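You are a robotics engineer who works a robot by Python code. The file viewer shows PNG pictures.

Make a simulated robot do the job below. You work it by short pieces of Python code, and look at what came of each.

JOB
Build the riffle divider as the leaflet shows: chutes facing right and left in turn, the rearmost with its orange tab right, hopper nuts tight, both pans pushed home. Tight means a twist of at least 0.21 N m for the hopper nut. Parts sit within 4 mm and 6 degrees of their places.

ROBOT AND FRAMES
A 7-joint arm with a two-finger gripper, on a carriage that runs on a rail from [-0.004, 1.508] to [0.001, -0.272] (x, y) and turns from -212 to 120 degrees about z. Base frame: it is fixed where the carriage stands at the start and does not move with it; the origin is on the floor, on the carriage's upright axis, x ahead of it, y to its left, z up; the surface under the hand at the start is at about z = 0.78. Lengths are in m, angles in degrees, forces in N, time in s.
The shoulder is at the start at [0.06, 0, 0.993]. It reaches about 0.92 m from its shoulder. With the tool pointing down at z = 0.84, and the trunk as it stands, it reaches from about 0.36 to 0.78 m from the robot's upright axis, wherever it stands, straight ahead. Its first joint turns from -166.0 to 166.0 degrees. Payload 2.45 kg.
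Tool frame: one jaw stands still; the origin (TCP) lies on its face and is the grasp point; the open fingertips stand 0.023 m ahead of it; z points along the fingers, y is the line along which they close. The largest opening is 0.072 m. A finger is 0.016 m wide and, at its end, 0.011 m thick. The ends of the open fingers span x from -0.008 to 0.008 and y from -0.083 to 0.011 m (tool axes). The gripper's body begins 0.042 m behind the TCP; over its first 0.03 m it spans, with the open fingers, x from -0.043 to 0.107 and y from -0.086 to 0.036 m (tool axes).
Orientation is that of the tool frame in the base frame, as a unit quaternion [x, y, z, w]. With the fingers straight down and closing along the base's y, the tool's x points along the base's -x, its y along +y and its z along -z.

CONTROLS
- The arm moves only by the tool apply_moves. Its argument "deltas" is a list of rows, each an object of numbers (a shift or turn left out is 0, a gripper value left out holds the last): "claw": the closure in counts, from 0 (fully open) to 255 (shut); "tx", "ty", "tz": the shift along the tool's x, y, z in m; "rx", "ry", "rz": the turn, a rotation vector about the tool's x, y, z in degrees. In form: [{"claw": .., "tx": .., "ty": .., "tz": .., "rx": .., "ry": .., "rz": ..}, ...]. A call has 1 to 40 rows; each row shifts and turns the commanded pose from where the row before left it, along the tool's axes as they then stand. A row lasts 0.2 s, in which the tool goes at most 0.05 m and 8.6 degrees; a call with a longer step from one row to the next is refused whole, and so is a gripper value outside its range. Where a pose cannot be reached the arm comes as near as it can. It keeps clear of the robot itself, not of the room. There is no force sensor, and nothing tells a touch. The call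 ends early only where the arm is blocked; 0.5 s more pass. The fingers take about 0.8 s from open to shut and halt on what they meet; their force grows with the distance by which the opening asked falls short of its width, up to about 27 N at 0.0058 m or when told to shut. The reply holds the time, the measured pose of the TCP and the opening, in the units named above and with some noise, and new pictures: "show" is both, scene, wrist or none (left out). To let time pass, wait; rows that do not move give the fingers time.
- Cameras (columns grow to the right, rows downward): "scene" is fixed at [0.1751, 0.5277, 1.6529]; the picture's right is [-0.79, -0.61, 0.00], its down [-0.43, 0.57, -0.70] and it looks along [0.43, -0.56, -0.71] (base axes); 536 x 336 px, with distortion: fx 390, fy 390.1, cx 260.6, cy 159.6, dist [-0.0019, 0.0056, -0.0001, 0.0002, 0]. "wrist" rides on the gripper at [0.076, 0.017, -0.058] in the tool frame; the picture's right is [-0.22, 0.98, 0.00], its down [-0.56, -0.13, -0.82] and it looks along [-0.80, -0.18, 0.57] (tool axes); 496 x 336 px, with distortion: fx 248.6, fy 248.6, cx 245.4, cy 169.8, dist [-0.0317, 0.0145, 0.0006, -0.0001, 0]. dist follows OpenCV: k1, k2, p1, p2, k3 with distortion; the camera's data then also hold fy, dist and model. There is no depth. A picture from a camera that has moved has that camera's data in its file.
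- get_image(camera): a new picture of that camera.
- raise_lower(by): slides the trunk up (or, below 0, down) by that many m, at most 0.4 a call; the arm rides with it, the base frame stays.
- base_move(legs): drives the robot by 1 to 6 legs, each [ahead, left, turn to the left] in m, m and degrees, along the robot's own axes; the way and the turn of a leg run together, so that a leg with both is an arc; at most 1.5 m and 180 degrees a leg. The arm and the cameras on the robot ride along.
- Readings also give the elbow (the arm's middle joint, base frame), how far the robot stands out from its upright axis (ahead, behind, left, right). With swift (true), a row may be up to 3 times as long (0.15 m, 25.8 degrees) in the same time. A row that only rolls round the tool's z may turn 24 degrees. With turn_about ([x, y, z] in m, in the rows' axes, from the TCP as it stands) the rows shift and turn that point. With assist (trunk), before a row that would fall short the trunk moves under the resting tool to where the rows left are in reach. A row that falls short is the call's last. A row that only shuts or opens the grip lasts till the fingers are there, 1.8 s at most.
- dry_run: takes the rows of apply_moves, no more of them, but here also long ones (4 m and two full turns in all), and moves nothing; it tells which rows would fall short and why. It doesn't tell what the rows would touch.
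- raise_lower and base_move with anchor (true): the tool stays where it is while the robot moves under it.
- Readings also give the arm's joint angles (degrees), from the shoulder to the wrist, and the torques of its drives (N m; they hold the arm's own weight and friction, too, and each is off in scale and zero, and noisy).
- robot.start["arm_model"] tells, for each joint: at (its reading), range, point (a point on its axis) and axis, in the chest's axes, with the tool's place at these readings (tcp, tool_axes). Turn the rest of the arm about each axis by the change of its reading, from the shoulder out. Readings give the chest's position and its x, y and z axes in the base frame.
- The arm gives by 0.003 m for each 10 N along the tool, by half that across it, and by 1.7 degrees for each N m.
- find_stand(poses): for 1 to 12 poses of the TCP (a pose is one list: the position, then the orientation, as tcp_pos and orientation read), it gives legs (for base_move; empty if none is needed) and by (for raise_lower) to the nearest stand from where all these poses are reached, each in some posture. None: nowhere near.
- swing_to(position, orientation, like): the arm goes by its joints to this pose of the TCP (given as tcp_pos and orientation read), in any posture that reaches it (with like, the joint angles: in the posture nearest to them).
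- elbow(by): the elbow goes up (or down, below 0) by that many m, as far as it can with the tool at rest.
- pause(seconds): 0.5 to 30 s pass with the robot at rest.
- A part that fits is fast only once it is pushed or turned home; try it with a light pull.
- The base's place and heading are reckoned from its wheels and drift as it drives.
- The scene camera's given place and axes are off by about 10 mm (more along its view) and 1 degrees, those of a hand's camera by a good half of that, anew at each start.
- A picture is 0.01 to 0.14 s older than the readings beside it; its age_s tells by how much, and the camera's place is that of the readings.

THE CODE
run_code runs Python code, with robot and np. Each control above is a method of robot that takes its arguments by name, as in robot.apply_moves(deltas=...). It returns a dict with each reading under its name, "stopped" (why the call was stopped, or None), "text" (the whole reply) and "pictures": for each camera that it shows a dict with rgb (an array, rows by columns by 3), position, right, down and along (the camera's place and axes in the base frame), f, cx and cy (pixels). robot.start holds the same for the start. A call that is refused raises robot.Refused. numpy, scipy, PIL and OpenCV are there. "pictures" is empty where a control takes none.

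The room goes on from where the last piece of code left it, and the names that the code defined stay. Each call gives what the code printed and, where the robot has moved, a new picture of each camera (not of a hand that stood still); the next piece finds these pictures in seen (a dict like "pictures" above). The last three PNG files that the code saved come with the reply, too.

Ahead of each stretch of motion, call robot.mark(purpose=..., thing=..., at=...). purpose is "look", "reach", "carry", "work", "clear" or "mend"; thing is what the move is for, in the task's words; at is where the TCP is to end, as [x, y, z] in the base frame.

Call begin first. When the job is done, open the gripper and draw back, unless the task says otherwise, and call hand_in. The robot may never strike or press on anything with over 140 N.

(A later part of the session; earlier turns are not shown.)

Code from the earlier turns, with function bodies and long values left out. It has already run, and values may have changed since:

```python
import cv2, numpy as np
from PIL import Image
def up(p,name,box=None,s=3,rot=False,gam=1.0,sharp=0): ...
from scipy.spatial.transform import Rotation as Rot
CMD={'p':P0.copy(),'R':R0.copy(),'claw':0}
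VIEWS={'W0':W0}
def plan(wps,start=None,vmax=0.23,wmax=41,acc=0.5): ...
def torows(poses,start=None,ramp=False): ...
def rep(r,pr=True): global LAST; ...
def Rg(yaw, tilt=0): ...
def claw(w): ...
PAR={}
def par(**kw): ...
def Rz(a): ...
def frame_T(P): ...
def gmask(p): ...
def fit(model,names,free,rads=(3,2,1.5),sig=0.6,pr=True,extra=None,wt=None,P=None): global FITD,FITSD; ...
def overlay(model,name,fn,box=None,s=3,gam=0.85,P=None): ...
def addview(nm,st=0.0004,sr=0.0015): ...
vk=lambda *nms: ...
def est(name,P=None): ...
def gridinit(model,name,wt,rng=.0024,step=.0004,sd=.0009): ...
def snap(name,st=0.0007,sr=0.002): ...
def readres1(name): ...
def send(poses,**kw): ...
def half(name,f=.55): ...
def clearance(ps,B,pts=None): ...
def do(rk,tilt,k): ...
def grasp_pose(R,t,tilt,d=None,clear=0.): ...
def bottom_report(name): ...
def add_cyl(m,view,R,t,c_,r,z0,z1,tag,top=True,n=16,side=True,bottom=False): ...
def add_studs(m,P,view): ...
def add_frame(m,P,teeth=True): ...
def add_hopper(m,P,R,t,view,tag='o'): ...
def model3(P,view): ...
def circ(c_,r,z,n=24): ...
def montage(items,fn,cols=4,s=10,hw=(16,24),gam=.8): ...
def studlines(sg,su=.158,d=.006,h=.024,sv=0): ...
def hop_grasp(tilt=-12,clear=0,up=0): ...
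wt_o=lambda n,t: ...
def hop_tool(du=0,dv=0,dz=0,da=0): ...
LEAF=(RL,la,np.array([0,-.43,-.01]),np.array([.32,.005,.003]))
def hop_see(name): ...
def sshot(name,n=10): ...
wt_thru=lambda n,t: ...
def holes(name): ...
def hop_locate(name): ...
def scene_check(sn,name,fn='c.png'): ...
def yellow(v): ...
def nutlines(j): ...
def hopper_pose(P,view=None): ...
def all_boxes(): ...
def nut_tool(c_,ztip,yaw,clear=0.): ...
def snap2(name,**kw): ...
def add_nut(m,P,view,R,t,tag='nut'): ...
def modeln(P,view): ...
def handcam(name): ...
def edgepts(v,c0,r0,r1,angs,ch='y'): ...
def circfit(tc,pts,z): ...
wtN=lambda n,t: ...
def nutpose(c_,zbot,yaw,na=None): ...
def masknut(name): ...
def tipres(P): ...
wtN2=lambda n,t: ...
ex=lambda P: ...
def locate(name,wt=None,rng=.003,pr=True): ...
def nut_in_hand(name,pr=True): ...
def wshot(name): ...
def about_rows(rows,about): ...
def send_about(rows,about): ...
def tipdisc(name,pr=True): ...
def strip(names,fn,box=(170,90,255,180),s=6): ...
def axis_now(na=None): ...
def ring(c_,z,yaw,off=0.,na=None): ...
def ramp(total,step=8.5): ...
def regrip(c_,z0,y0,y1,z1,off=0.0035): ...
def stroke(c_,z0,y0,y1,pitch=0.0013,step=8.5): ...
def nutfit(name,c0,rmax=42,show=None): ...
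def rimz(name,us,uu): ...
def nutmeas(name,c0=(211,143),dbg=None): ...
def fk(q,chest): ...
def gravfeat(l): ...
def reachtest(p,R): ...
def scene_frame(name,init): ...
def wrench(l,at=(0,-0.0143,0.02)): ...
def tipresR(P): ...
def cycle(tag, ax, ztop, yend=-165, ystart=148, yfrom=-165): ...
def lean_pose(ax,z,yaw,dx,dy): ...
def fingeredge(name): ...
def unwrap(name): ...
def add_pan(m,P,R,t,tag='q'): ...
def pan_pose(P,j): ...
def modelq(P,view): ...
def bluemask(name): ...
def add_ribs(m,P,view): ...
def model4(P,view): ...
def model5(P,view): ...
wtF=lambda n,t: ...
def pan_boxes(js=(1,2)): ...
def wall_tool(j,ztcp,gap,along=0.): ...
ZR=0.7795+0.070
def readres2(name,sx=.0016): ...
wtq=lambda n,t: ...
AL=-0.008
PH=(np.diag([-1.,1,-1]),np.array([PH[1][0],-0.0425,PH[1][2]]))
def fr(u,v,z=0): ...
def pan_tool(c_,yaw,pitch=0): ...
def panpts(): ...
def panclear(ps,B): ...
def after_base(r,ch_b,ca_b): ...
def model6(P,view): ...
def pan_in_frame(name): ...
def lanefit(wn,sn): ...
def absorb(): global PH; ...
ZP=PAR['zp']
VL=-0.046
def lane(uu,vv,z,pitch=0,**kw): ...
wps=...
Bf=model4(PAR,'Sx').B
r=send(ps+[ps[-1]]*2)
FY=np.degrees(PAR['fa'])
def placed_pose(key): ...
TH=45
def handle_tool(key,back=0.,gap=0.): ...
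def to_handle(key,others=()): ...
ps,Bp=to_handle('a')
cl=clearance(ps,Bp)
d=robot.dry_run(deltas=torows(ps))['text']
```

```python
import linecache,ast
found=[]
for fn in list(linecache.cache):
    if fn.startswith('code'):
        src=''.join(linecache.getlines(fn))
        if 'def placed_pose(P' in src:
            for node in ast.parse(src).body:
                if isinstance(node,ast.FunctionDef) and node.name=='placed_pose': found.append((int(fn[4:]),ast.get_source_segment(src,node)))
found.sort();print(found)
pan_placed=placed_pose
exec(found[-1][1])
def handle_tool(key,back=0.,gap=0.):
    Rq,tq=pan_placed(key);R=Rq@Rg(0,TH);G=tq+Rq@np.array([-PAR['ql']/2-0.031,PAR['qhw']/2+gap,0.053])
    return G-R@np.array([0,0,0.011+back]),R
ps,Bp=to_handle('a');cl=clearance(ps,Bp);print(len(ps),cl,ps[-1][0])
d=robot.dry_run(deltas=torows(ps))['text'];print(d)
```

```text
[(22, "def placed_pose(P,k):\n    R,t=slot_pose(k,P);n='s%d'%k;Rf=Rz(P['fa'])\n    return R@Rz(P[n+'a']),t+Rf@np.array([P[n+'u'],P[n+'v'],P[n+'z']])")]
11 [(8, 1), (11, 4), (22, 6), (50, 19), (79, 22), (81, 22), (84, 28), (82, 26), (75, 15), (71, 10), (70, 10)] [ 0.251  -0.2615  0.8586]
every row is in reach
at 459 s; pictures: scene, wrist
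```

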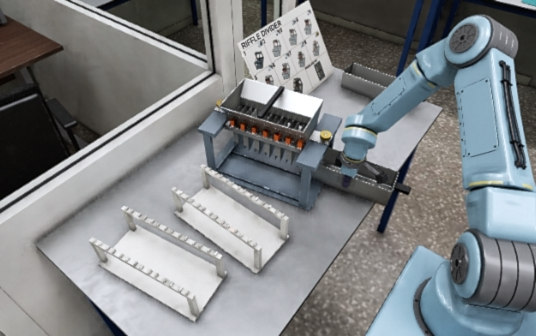

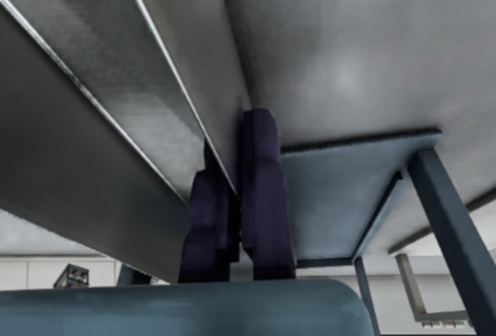

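```python
robot.mark(purpose='reach',thing="first pan's handle",at=[float(x) for x in ps[-1][0]])
r=send(ps+[ps[-1]]*2)
wshot('P6');sshot('Sp6');VIEWS['Sp6']['onframe']=True
for n in('P6','Sp6'):VIEWS[n]['placed']=('a',)
def placedfit(wn,sn,key,free=None,rads=(4,3,2,1.5)):
    addview(sn,0.002,0.001);v=VIEWS[sn];f=cv2.GaussianBlur(v['rgb'].astype(np.float32),(0,0),.8);mk=(f[...,2]>f[...,0]*1.22)&(f[...,2]>140);v['mask']=cv2.dilate(mk.astype(np.uint8),np.ones((3,3),np.uint8))>0
    VIEWS[wn]['mask']=gmask(VIEWS[wn])
    wt=lambda n,t:t in('beam','post','plate','rib','orim','obar',key+'rim',key+'handle') or (n==wn and t==key+'foot')
    ks=[key+c for c in (free or 'uvzap')]
    fit(model6,[wn,sn],vk(wn,sn)+ks,rads=rads,wt=wt,extra=readres1(wn))
    print({k:(round(PAR[k],4),round(FITSD[k],4)) for k in ks},'seen-cmd',est(wn)[0]-CMD['p'])
placedfit('P6','Sp6','a')
overlay(model6,'P6','/tmp/a.png',s=3,gam=.7);overlay(model6,'Sp6','/tmp/b.png',box=(260,110,450,240),s=6)
```

```text
t 462.9 tcp [ 0.2505 -0.2622  0.8582] err mm [-0.5 -0.7 -0.4] rot err [0.1  0.01 0.15] grip 0.0418 stopped None
   q [118.1, 70.0, 45.8, 131.1, -120.2, -3.9, 16.9] tau [-0.58, -20.32, 6.14, 0.72, -0.01, -0.84, -0.11]
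[('P6', 518, 0.27), ('Sp6', 503, 0.28)]
{'au': (np.float64(-0.2274), np.float64(0.0004)), 'av': (np.float64(-0.0453), np.float64(0.0007)), 'az': (np.float64(-0.0012), np.float64(0.0004)), 'aa': (np.float64(-0.0118), np.float64(0.0041)), 'ap': (np.float64(0.0365), np.float64(0.0026))} seen-cmd [ 0.0002 -0.0008 -0.0001]
at 463 s; pictures: scene, wrist, a.png, b.png
```

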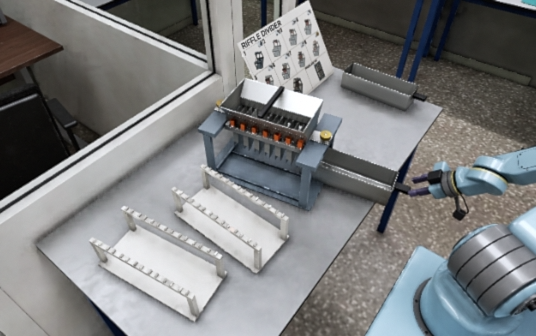

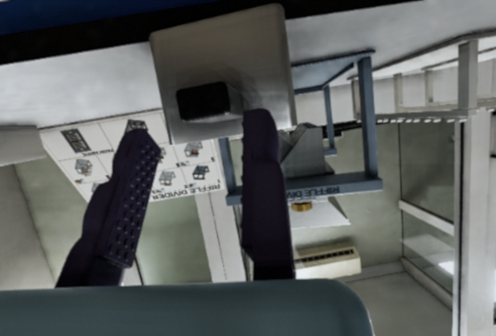

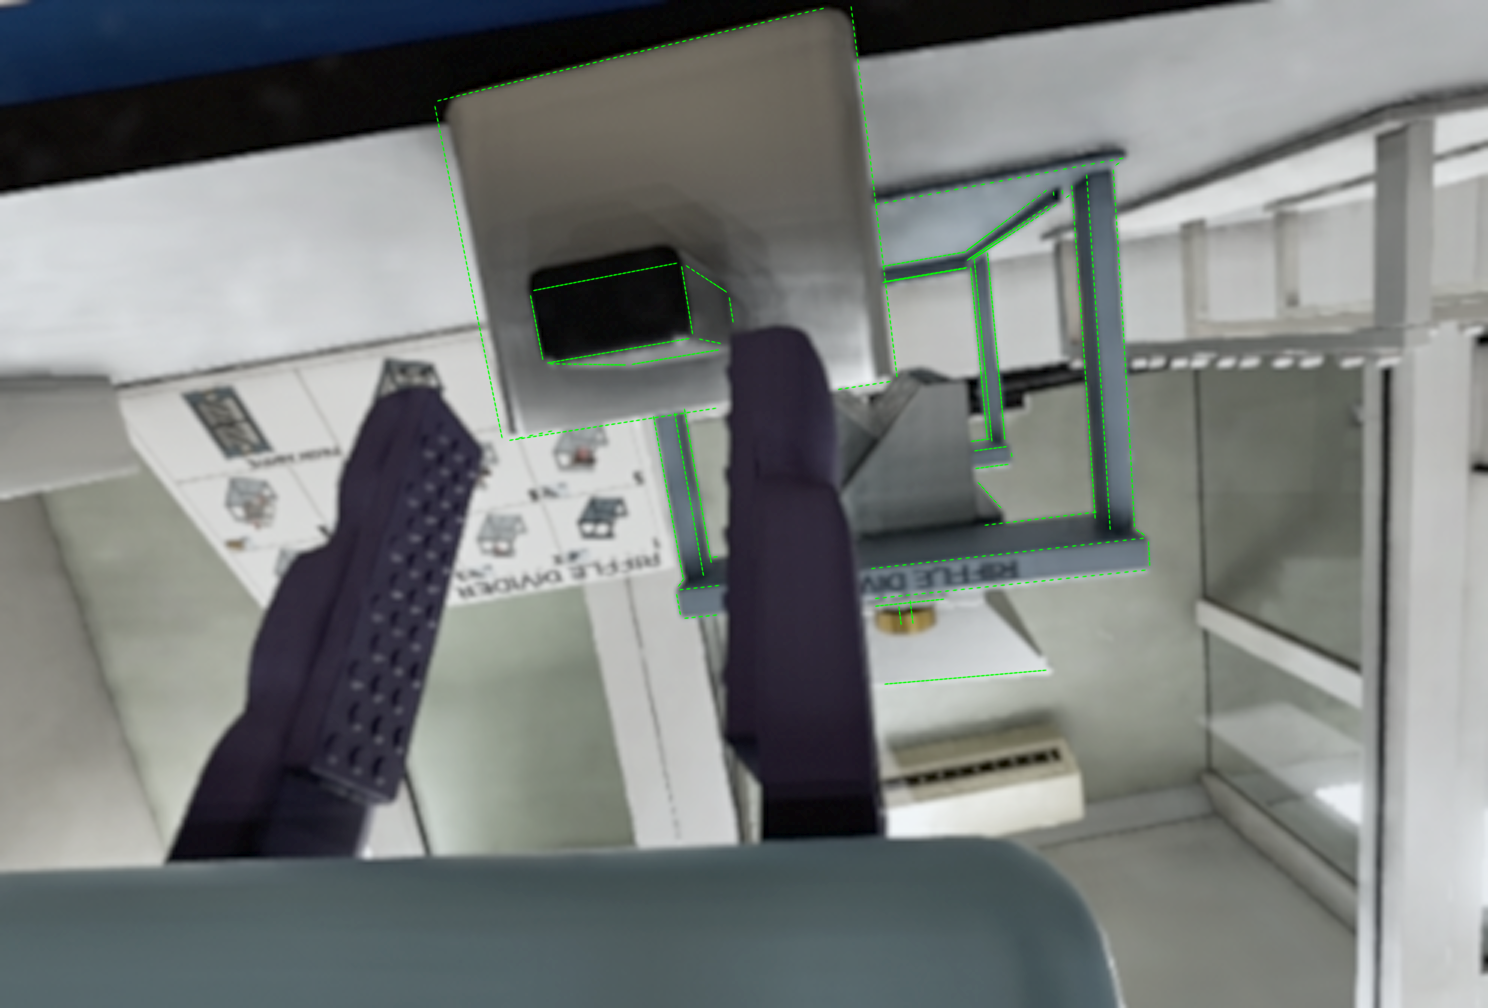

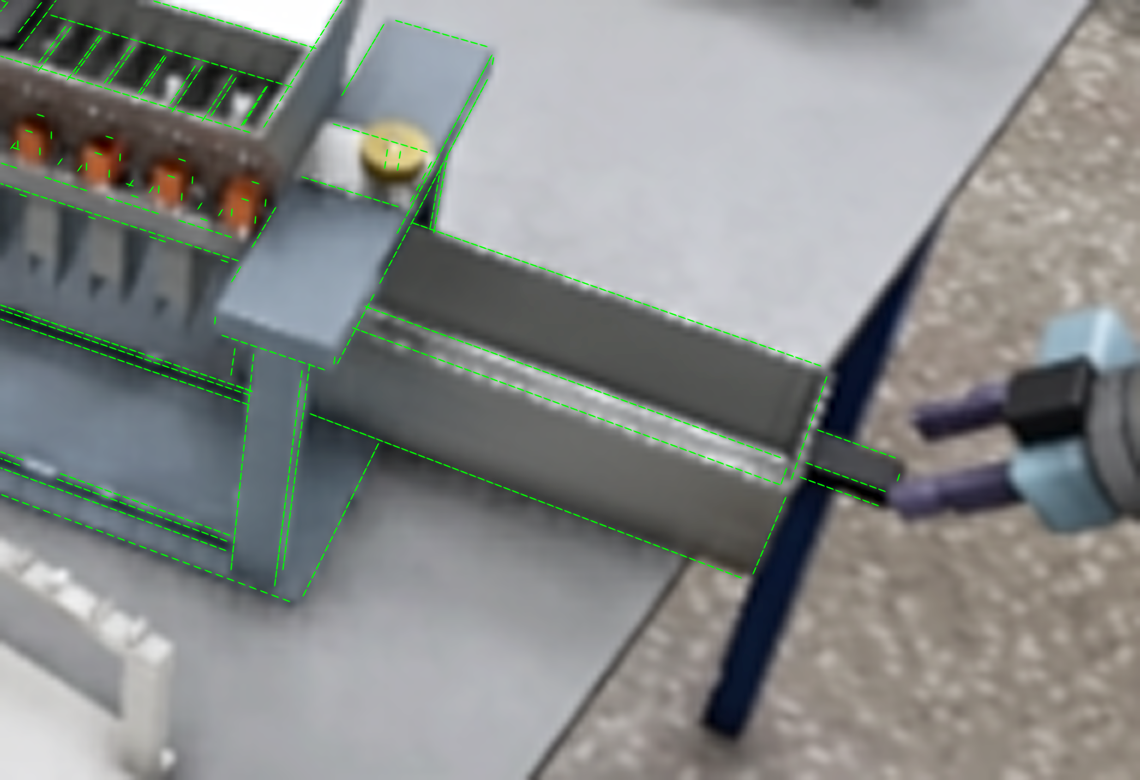

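```python
par(qz1=(0.044,.001),qz2=(0.058,.001),qhw=(0.022,.001),qhl=(0.045,.001))
fit(model6,['P6'],['qz1','qz2','qhw','av','aa'],rads=(3,2,1.5),wt=lambda n,t:t in('ahandle','afoot','arim'));print({k:round(PAR[k],4) for k in['qz1','qz2','qhw','av','aa']})
def handle_tool(key,back=0.,gap=0.):
    Rq,tq=pan_placed(key);R=Rq@Rg(0,TH);G=tq+Rq@np.array([-PAR['ql']/2-0.031,PAR['qhw']/2+gap,0.0515])
    return G-R@np.array([0,0,0.011+back]),R
def grip_handle(key):
    pa,Ra=handle_tool(key,0.008,0.004);pg,Rgp=handle_tool(key,0,0.0006)
    ps=plan([dict(p=pa,R=Ra,claw=claw(.034),v=0.08,blend=0.006),dict(p=pg,R=Rgp,claw=claw(.031),v=0.04)])
    return ps+[ps[-1],(pg,Rgp,255)]
half('P6',0.7)
ps=grip_handle('a');print(robot.dry_run(deltas=torows(ps))['text'])
robot.mark(purpose='reach',thing="first pan's handle",at=[float(x) for x in ps[-1][0]])
r=send(ps);print(np.round(wrench(r,at=(0,-.011,.011)),2))
Rq,tq=pan_placed('a');pg,Rgp=handle_tool('a');PH=(Rgp.T@Rq,Rgp.T@(tq-pg))
wps=[lane(-0.215,VL+0.0003,0.0002,0.3,v=0.06,blend=0.008),lane(-0.17,VL,0.0003,0.1,v=0.1,blend=0.02),lane(-0.02,VL,0.0003,0,v=0.11)]
ps=plan(wps,acc=0.35);Bf=model4(PAR,'Sx').B;print(len(ps),clearance([(a,b_,claw(.022)) for a,b_,c_ in ps+[(lane(0.003,VL,0)['p'],ps[-1][1],0)]],Bf))
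d=robot.dry_run(deltas=torows(ps))['text'];print(d)
wshot('P7');up(VIEWS['P7'],'/tmp/a.png',s=2,gam=.7)
```

```text
[('P6', 148, 0.16)]
{'qz1': np.float64(0.0447), 'qz2': np.float64(0.0586), 'qhw': np.float64(0.0229), 'av': np.float64(-0.0446), 'aa': np.float64(-0.0088)}
every row is in reach
t 465.3 tcp [ 0.2757 -0.263   0.8368] err mm [ 0.4 -1.2 -1.4] rot err [-0.06  0.55  0.1 ] grip 0.0235 stopped None
   q [117.3, 76.5, 49.3, 129.2, -121.8, 4.5, 13.8] tau [0.03, -20.42, 7.36, 1.51, -0.17, -0.98, -0.18]
[-0.97 -0.17  0.83 -0.06 -0.24  0.02]
12 [(228, 206), (214, 195), (195, 176), (175, 157), (155, 138), (135, 118), (115, 100), (95, 82), (75, 65), (54, 47), (35, 35), (29, 32), (9, 30)]
every row is in reach
at 465 s; pictures: scene, wrist, a.png
```

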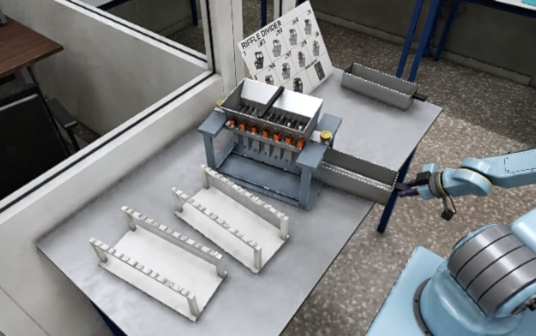

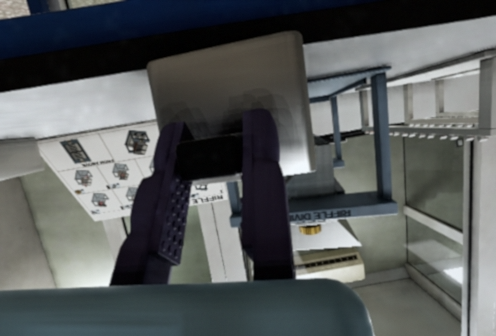

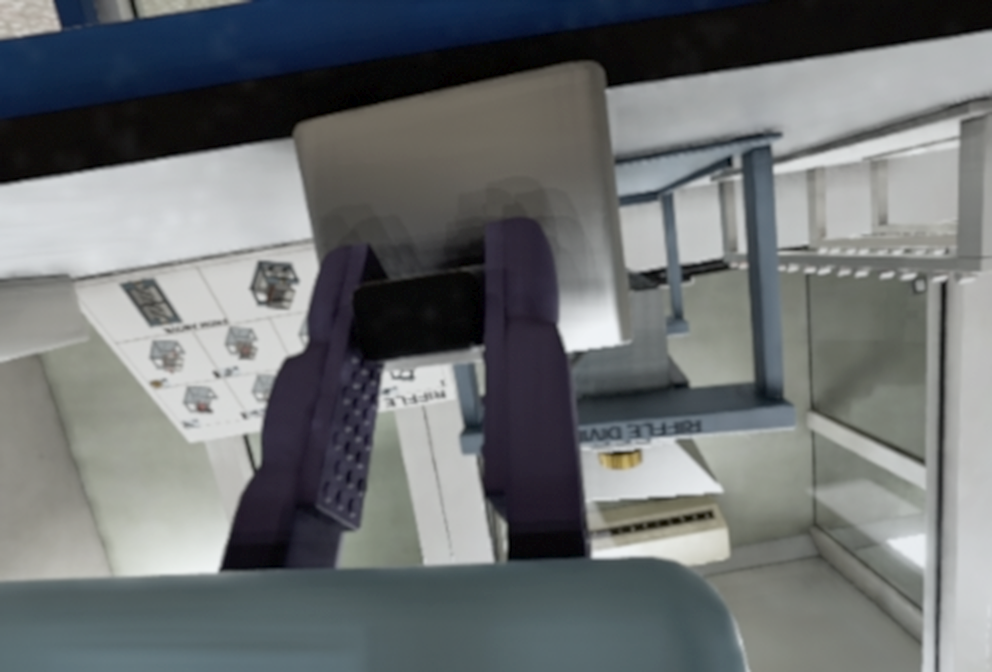

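```python
CMD['p']=CMD['p']+[0,-0.0005,-0.0006]
wps=[lane(-0.215,VL+0.0003,0.0002,0.3,v=0.05,blend=0.008),lane(-0.17,VL,0.0003,0.1,v=0.08,blend=0.02),lane(-0.02,VL,0.0003,0,v=0.09)]
ps=plan(wps,acc=0.3)
robot.mark(purpose='work',thing='first pan',at=[float(x) for x in lane(0,VL,0)['p']])
r=send(ps+[ps[-1]]);print(np.round(wrench(r,at=(0,-.011,.011)),2))
wshot('P8');sshot('Sp8');VIEWS['Sp8']['onframe']=True
for n in('P8','Sp8'):VIEWS[n]['placed']=('a',)
par(au=(-0.02,.003),av=(VL,.002),az=(0,.0005),aa=(0,.01),ap=(0,.003))
placedfit('P8','Sp8','a')
overlay(model6,'P8','/tmp/a.png',s=3,gam=.7);overlay(model6,'Sp8','/tmp/b.png',box=(190,90,380,230),s=6)
```

```text
t 468.7 tcp [ 0.4806 -0.2221  0.8459] err mm [-0.3 -0.1 -0.2] rot err [ 0.09 -0.18 -0.08] grip 0.0235 stopped None
   q [93.3, 88.8, 65.6, 117.4, -131.5, 29.3, 23.8] tau [-1.22, -22.66, 9.21, 1.06, -0.24, -0.36, -0.06]
[ 2.05  0.61 -1.56 -0.28  0.2  -0.31]
[('P8', 449, 0.42), ('Sp8', 458, 0.32)]
{'au': (np.float64(-0.023), np.float64(0.0003)), 'av': (np.float64(-0.0469), np.float64(0.0015)), 'az': (np.float64(0.0002), np.float64(0.0003)), 'aa': (np.float64(-0.0014), np.float64(0.0072)), 'ap': (np.float64(-0.0038), np.float64(0.0019))} seen-cmd [-0.0003 -0.0013 -0.0004]
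at 469 s; pictures: scene, wrist, a.png, b.png
```

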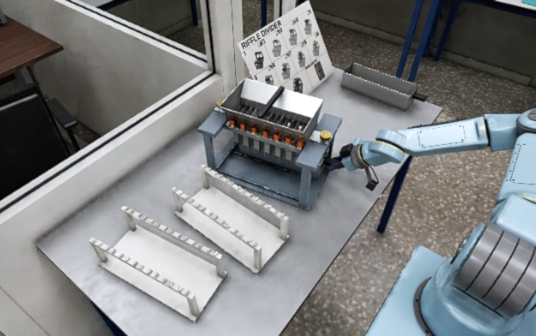

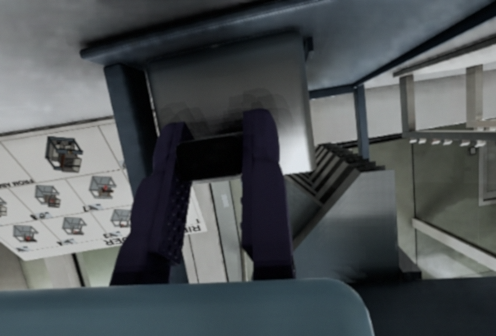

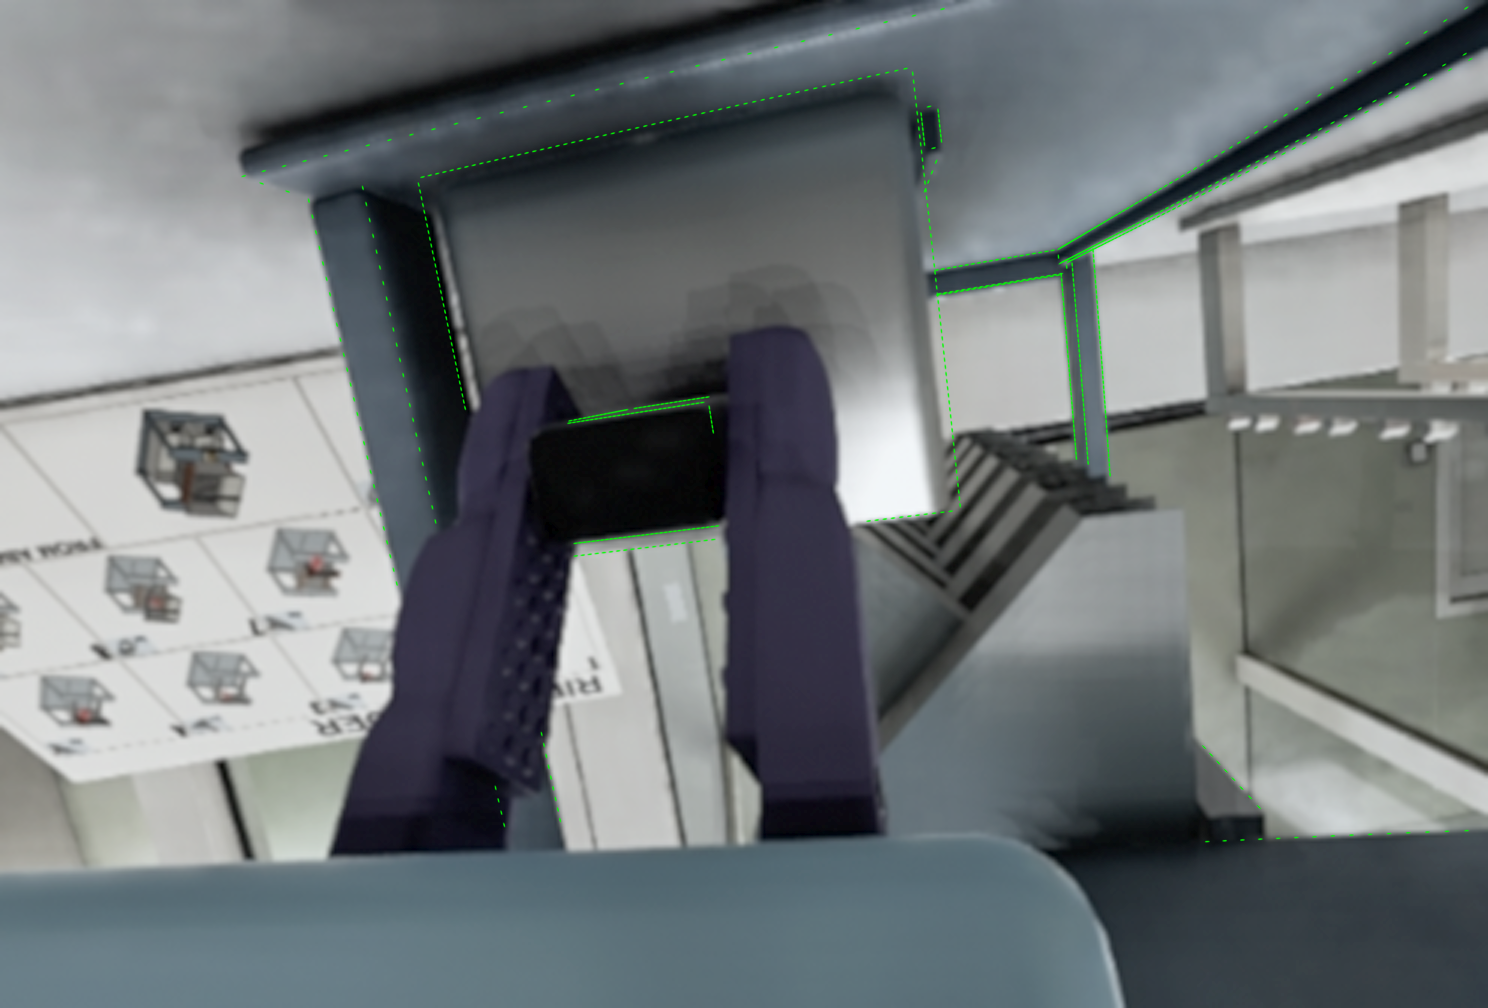

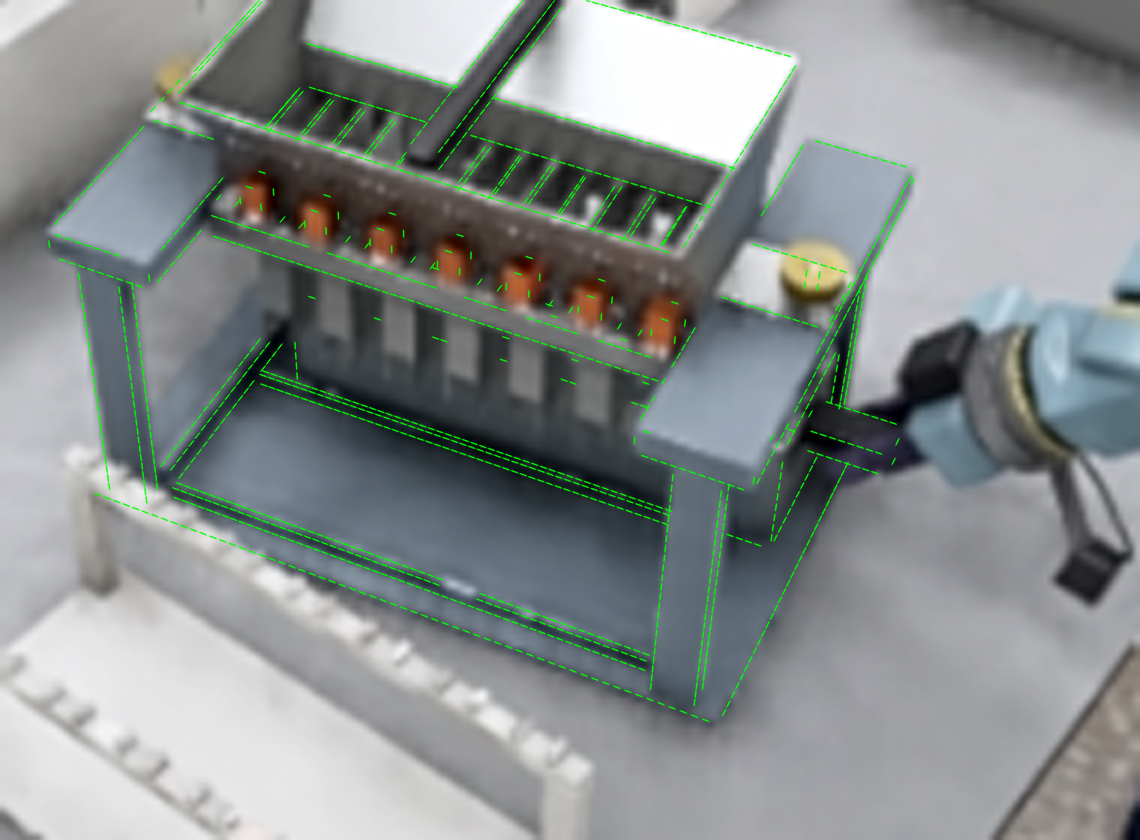

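```python
ps=plan([lane(-0.004,VL,0.0,0,v=0.04,blend=0.003),lane(0.0045,VL,0.0,0,v=0.02)])
r=send(ps+[ps[-1]]);w=wrench(r,at=(0,-.011,.011));print(np.round(w,2))
wshot('P9');sshot('Sp9');VIEWS['Sp9']['onframe']=True
for n in('P9','Sp9'):VIEWS[n]['placed']=('a',)
par(au=(0.001,.003),av=(VL,.002),az=(0,.0005),aa=(0,.01),ap=(0,.003))
placedfit('P9','Sp9','a')
p,R=est('P9');Rf,tf=frame_T(PAR);print('pan centre by hand pose',Rf.T@(p+R@PH[1]-tf))
overlay(model6,'P9','/tmp/a.png',s=3,gam=.7);up(VIEWS['Sp9'],'/tmp/b.png',box=(200,120,350,220),s=8,gam=.6)
```

```text
t 470.2 tcp [ 0.5037 -0.2164  0.8446] err mm [-1.2  0.5 -1.2] rot err [ 0.03 -0.03  0.01] grip 0.0235 stopped None
   q [90.1, 89.5, 66.5, 115.1, -131.7, 30.6, 24.5] tau [-1.8, -22.17, 8.25, 0.77, -0.1, -0.63, -0.15]
[ 3.26  0.19 -4.92  0.11  0.01  0.19]
[('P9', 481, 0.38), ('Sp9', 439, 0.32)]
{'au': (np.float64(-0.0001), np.float64(0.0004)), 'av': (np.float64(-0.0467), np.float64(0.0017)), 'az': (np.float64(0.0003), np.float64(0.0003)), 'aa': (np.float64(-0.0055), np.float64(0.0079)), 'ap': (np.float64(-0.0009), np.float64(0.0019))} seen-cmd [-0.0015 -0.0005 -0.0004]
pan centre by hand pose [ 0.003  -0.0459  0.7863]
at 470 s; pictures: scene, wrist, a.png, b.png
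```

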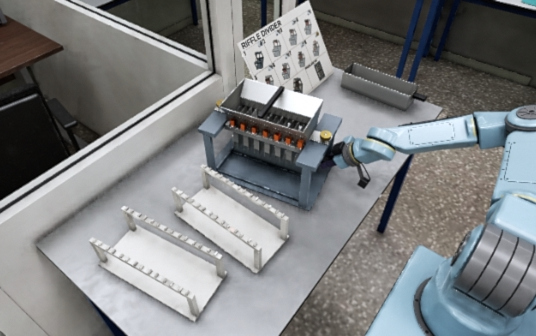

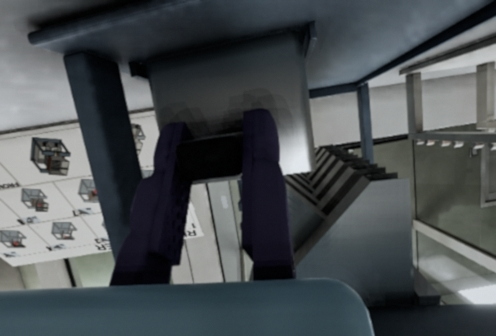

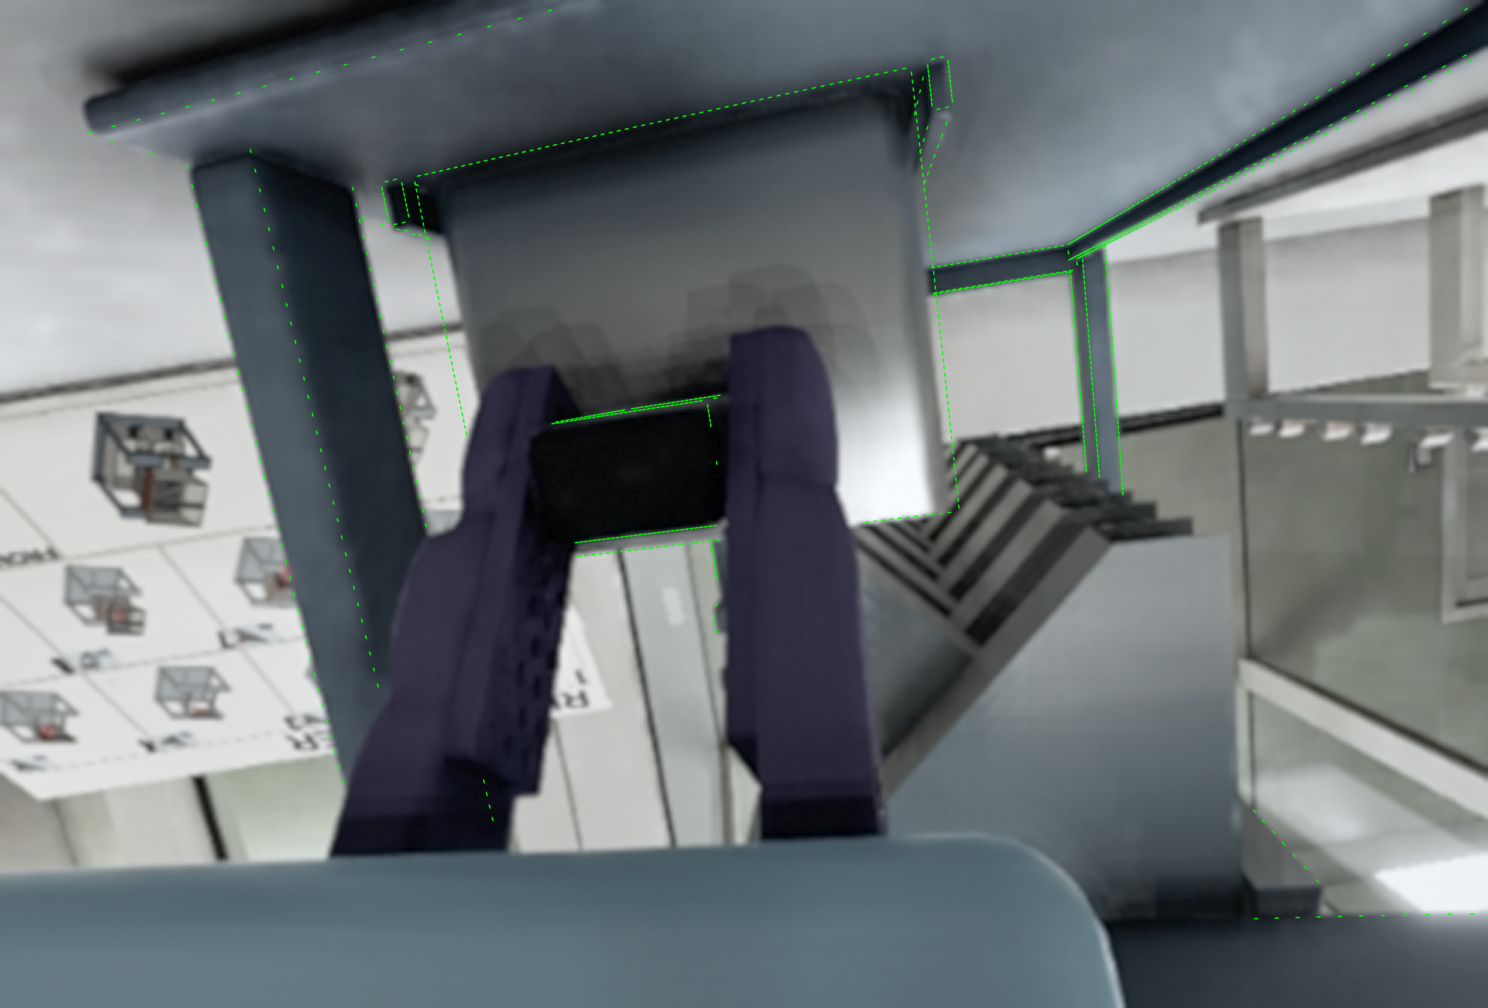

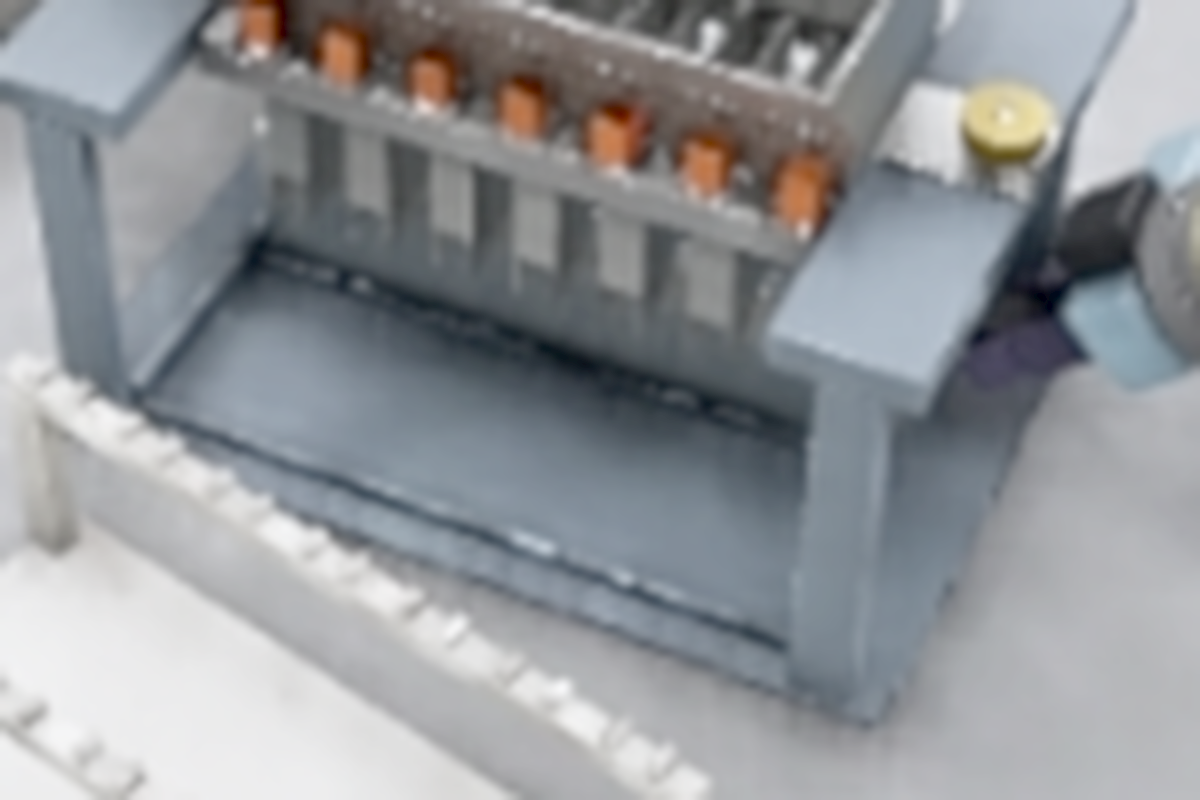

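```python
ps=plan([lane(0.008,VL,0.0007,0,v=0.015)])
r=send(ps+[ps[-1]]);w=wrench(r,at=(0,-.011,.011));print(np.round(w,2))
wshot('P10');VIEWS['P10']['placed']=('a',);VIEWS['P10']['mask']=gmask(VIEWS['P10'])
wtP=lambda n,t:t in('beam','post','plate','rib','stop')
for k in vk('P10'):PAR[k]=0
gridinit(model6,'P10',wtP,rng=.003,sd=.0015);fit(model6,['P10'],vk('P10'),wt=wtP,extra=readres2('P10'))
p,R=est('P10');print('pan centre by hand pose',Rf.T@(p+R@PH[1]-tf))
a,b_=VIEWS['P9']['rgb'],VIEWS['P10']['rgb'];Image.fromarray((255*(cv2.resize(np.dstack([a[...,1],b_[...,1],b_[...,1]]),None,fx=3,fy=3,interpolation=cv2.INTER_CUBIC)/255.)**.6).astype(np.uint8)).save('/tmp/a.png')
```

```text
t 470.9 tcp [ 0.5038 -0.2167  0.8449] err mm [-4.5 -0.5 -1.6] rot err [ 0.13 -0.02  0.06] grip 0.0235 stopped None
   q [90.0, 89.4, 66.4, 115.0, -131.4, 30.4, 24.3] tau [-3.06, -21.35, 12.28, 0.11, -0.68, -1.52, -0.08]
[ 9.59  0.32 -0.5  -0.07 -0.11 -0.23]
[('P10', 409, 0.34)]
pan centre by hand pose [ 0.0032 -0.0459  0.7862]
at 471 s; pictures: scene, wrist, a.png
```

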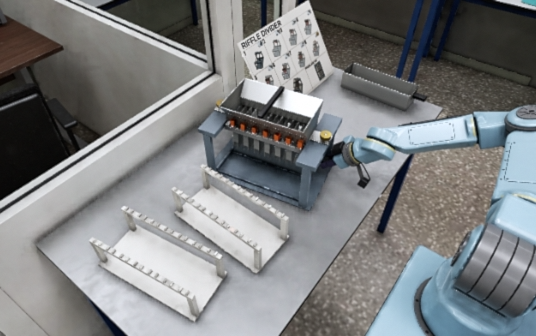

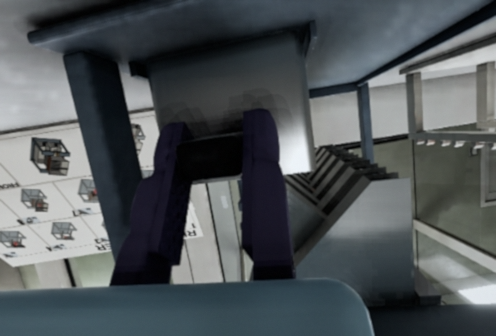

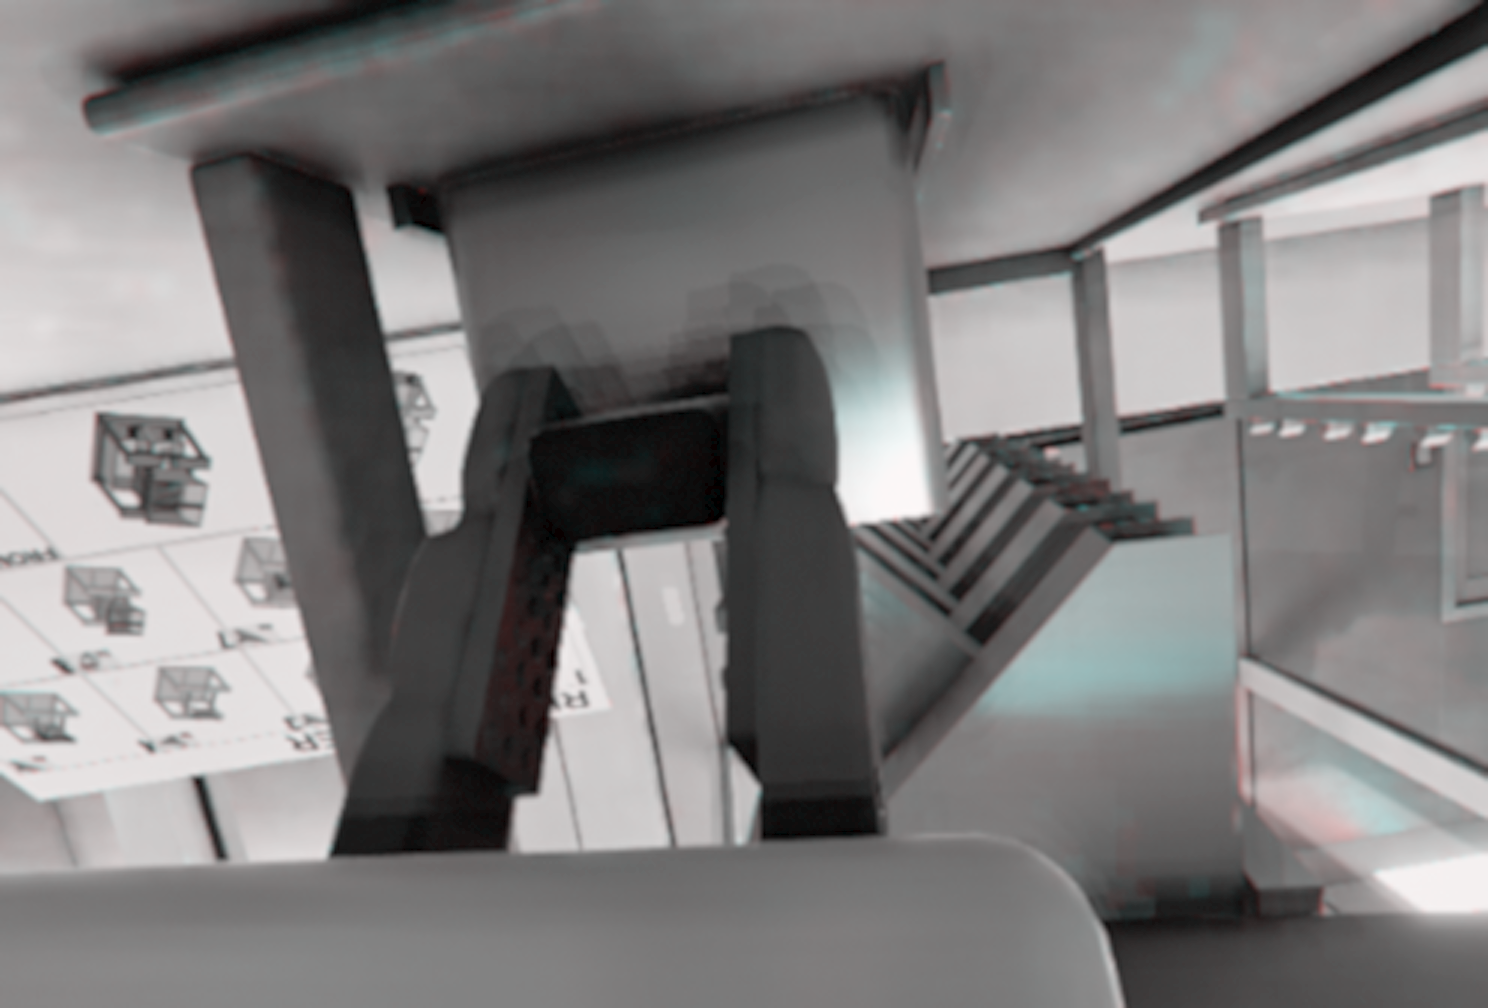

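```python
PAR['au']=0.003;PAR['av']=-0.046;PAR['aa']=0;PAR['ap']=0;PAR['az']=0
U=Rz(PAR['fa'])@np.array([1.,0,0]);w_=lane(0.0040,VL,0.0003,0);p1,R1=w_['p'],w_['R']
pre=[(p1,R1,255),(p1,R1,claw(.034))]
DB2=-0.255
ph,Rh=wall_tool(2,ZR+0.023+0.024,0.012,along=AL);pb=ph-[0,DB2,0];print(ph,pb)
st=dict(p=p1,R=R1,claw=claw(.034))
wps=[dict(p=p1+R1@[0,0.004,0]-U*0.006,v=0.06,blend=0.004),dict(p=p1+R1@[0,0.004,0]-U*0.075+[0,0,0.025],R=Rg(FY,38),blend=0.03),dict(p=[0.44,-0.36,0.905],R=Rg(6,12),blend=0.05),dict(p=pb,R=Rh)]
ps=pre+plan(wps,start=st);VIEWS['Sx']['placed']=('a',);Bp=model6(PAR,'Sx').B+pan_boxes((2,))+[LEAF];VIEWS['Sx'].pop('placed')
cl=clearance([(a,b_,min(c_,claw(.0235))) for a,b_,c_ in ps],Bp);print(len(ps),cl)
print(clearance([(pb+[0,d,0],Rh,claw(.034)) for d in np.linspace(0,DB2-.01,8)],Bp))
d=robot.dry_run(deltas=torows(ps))['text'];print(d);assert 'every row' in d and min(c[0] for c in cl[3:])>=12
robot.mark(purpose='clear',thing='first pan',at=[float(x) for x in wps[1]['p']]);send(ps[:2])
robot.mark(purpose='reach',thing='second pan',at=[float(x) for x in ph]);r=send(ps[2:]);print(r['elbow'])
ch_b=np.array(LAST['chest position']);ca_b=np.array(LAST['chest axes']).T
r=robot.base_move(legs=[[0,DB2,0]]);after_base(r,ch_b,ca_b);print(r['robot x, y, heading'],r['chest position'])
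snap('Q1');VIEWS['Q1']['pans']=(2,);overlay(modelq,'Q1','/tmp/a.png',s=3)
```

```text
[ 0.5689 -0.6591  0.8965] [ 0.5689 -0.4041  0.8965]
12 [(8, 0), (8, 0), (13, 4), (35, 8), (60, 47), (58, 61), (52, 79), (36, 83), (38, 79), (52, 91), (61, 105), (64, 110)]
[(64, 110), (102, 147), (139, 149), (113, 112), (95, 75), (90, 41), (90, 25), (90, 25)]
every row is in reach
t 471.6 tcp [ 0.5044 -0.2173  0.8448] err mm [ 0.  -0.3 -1.3] rot err [-0.16  0.31  0.08] grip 0.0337 stopped None
   q [89.9, 89.3, 66.4, 115.1, -131.7, 30.9, 24.5] tau [-0.82, -22.8, 9.32, 1.01, -0.19, -0.6, -0.14]
t 474.1 tcp [ 0.5678 -0.4048  0.8965] err mm [-1.1 -0.7  0. ] rot err [-0.    0.23 -0.13] grip 0.0337 stopped None
   q [60.0, 77.4, 50.4, 52.1, -77.3, 82.0, -43.9] tau [-0.08, -32.3, 5.12, -4.35, -0.14, -0.16, -0.01]
[0.284, -0.2727, 1.1701]
t 476.2 tcp [ 0.5677 -0.6599  0.8965] err mm [-1.3 -0.5  0. ] rot err [-0.12  0.23 -0.25] grip 0.0337 stopped None
   q [60.0, 77.4, 50.4, 52.2, -77.4, 81.9, -43.7] tau [-0.38, -31.9, 5.36, -4.61, -0.13, -0.1, -0.04]
[0.0013, -0.197, -0.1] [-0.0006, -0.193, 1.1068]
at 476 s; pictures: scene, wrist, a.png
```

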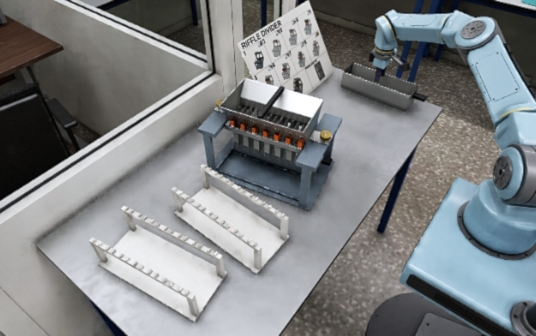

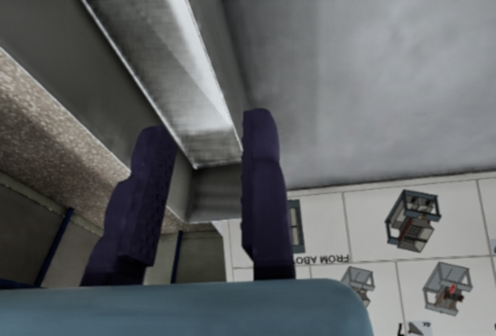

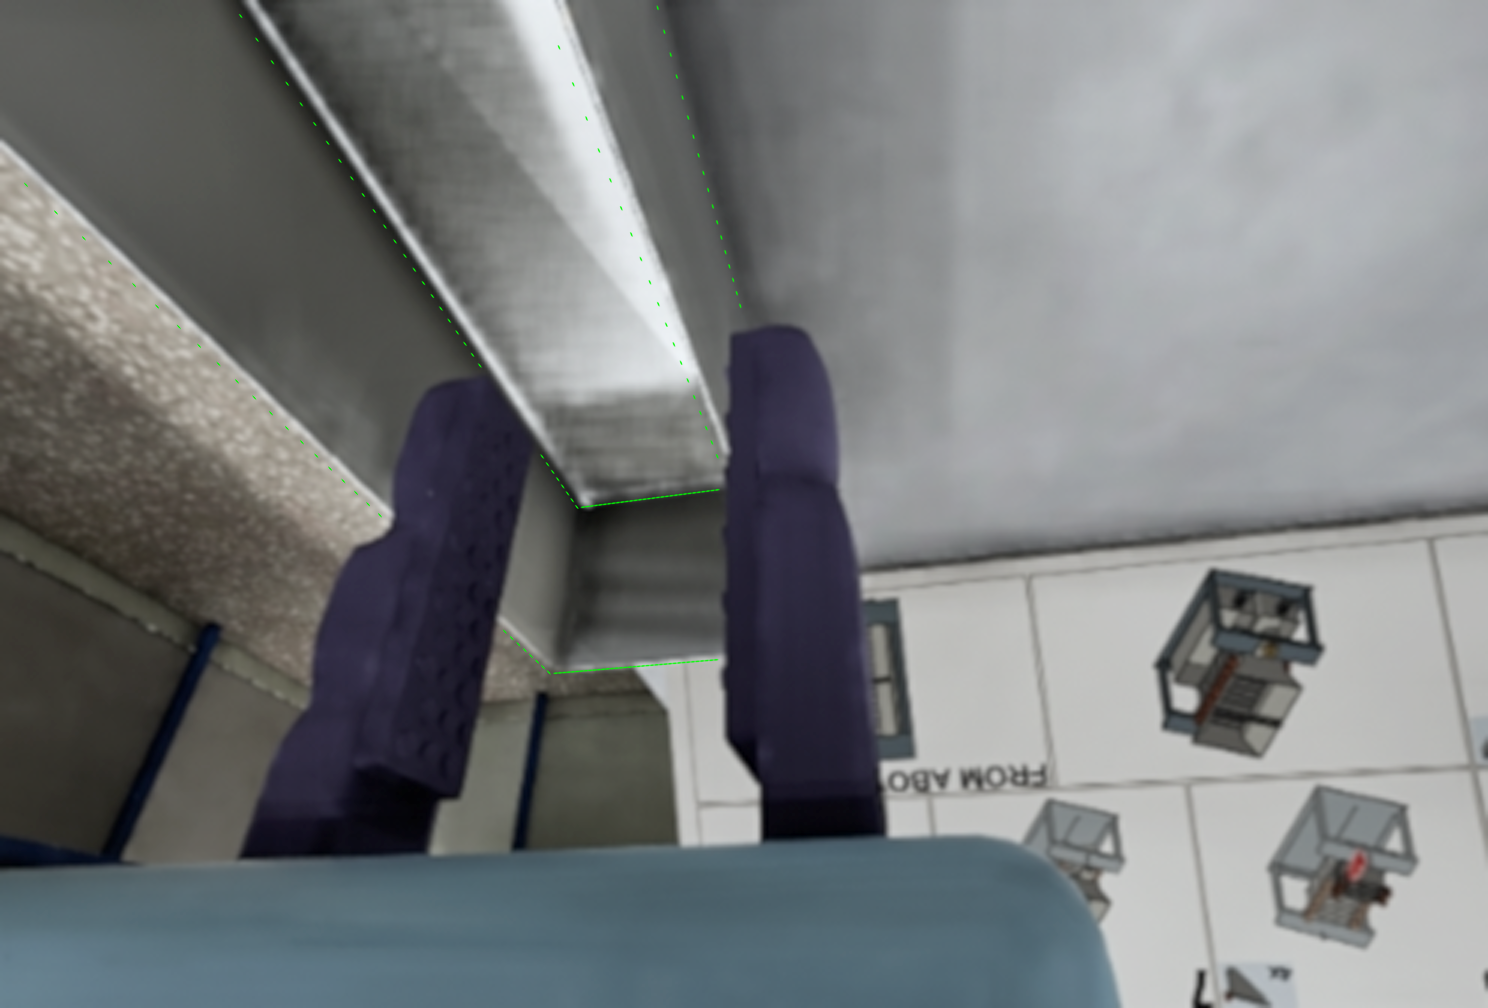

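```python
for k,s_ in(('q2x',.002),('q2y',.003),('q2a',.006)):par(**{k:(PAR[k],s_)})
PAR['q2y']+=0.002
fit(modelq,['Q1'],['q2x','q2y','q2a']+vk('Q1'),rads=(4,3,2,1.5),wt=wtq,extra=readres1('Q1'))
print({k:(round(PAR[k],4),round(FITSD[k],4)) for k in['q2x','q2y','q2a']},est('Q1')[0]-CMD['p'])
overlay(modelq,'Q1','/tmp/a.png',box=(0,0,280,240),s=4)
```

```text
[('Q1', 109, 0.19)]
{'q2x': (np.float64(0.5778), np.float64(0.0008)), 'q2y': (np.float64(-0.7119), np.float64(0.0005)), 'q2a': (np.float64(0.0182), np.float64(0.0026))} [-0.0014  0.0005 -0.0013]
at 476 s; pictures: a.png
```

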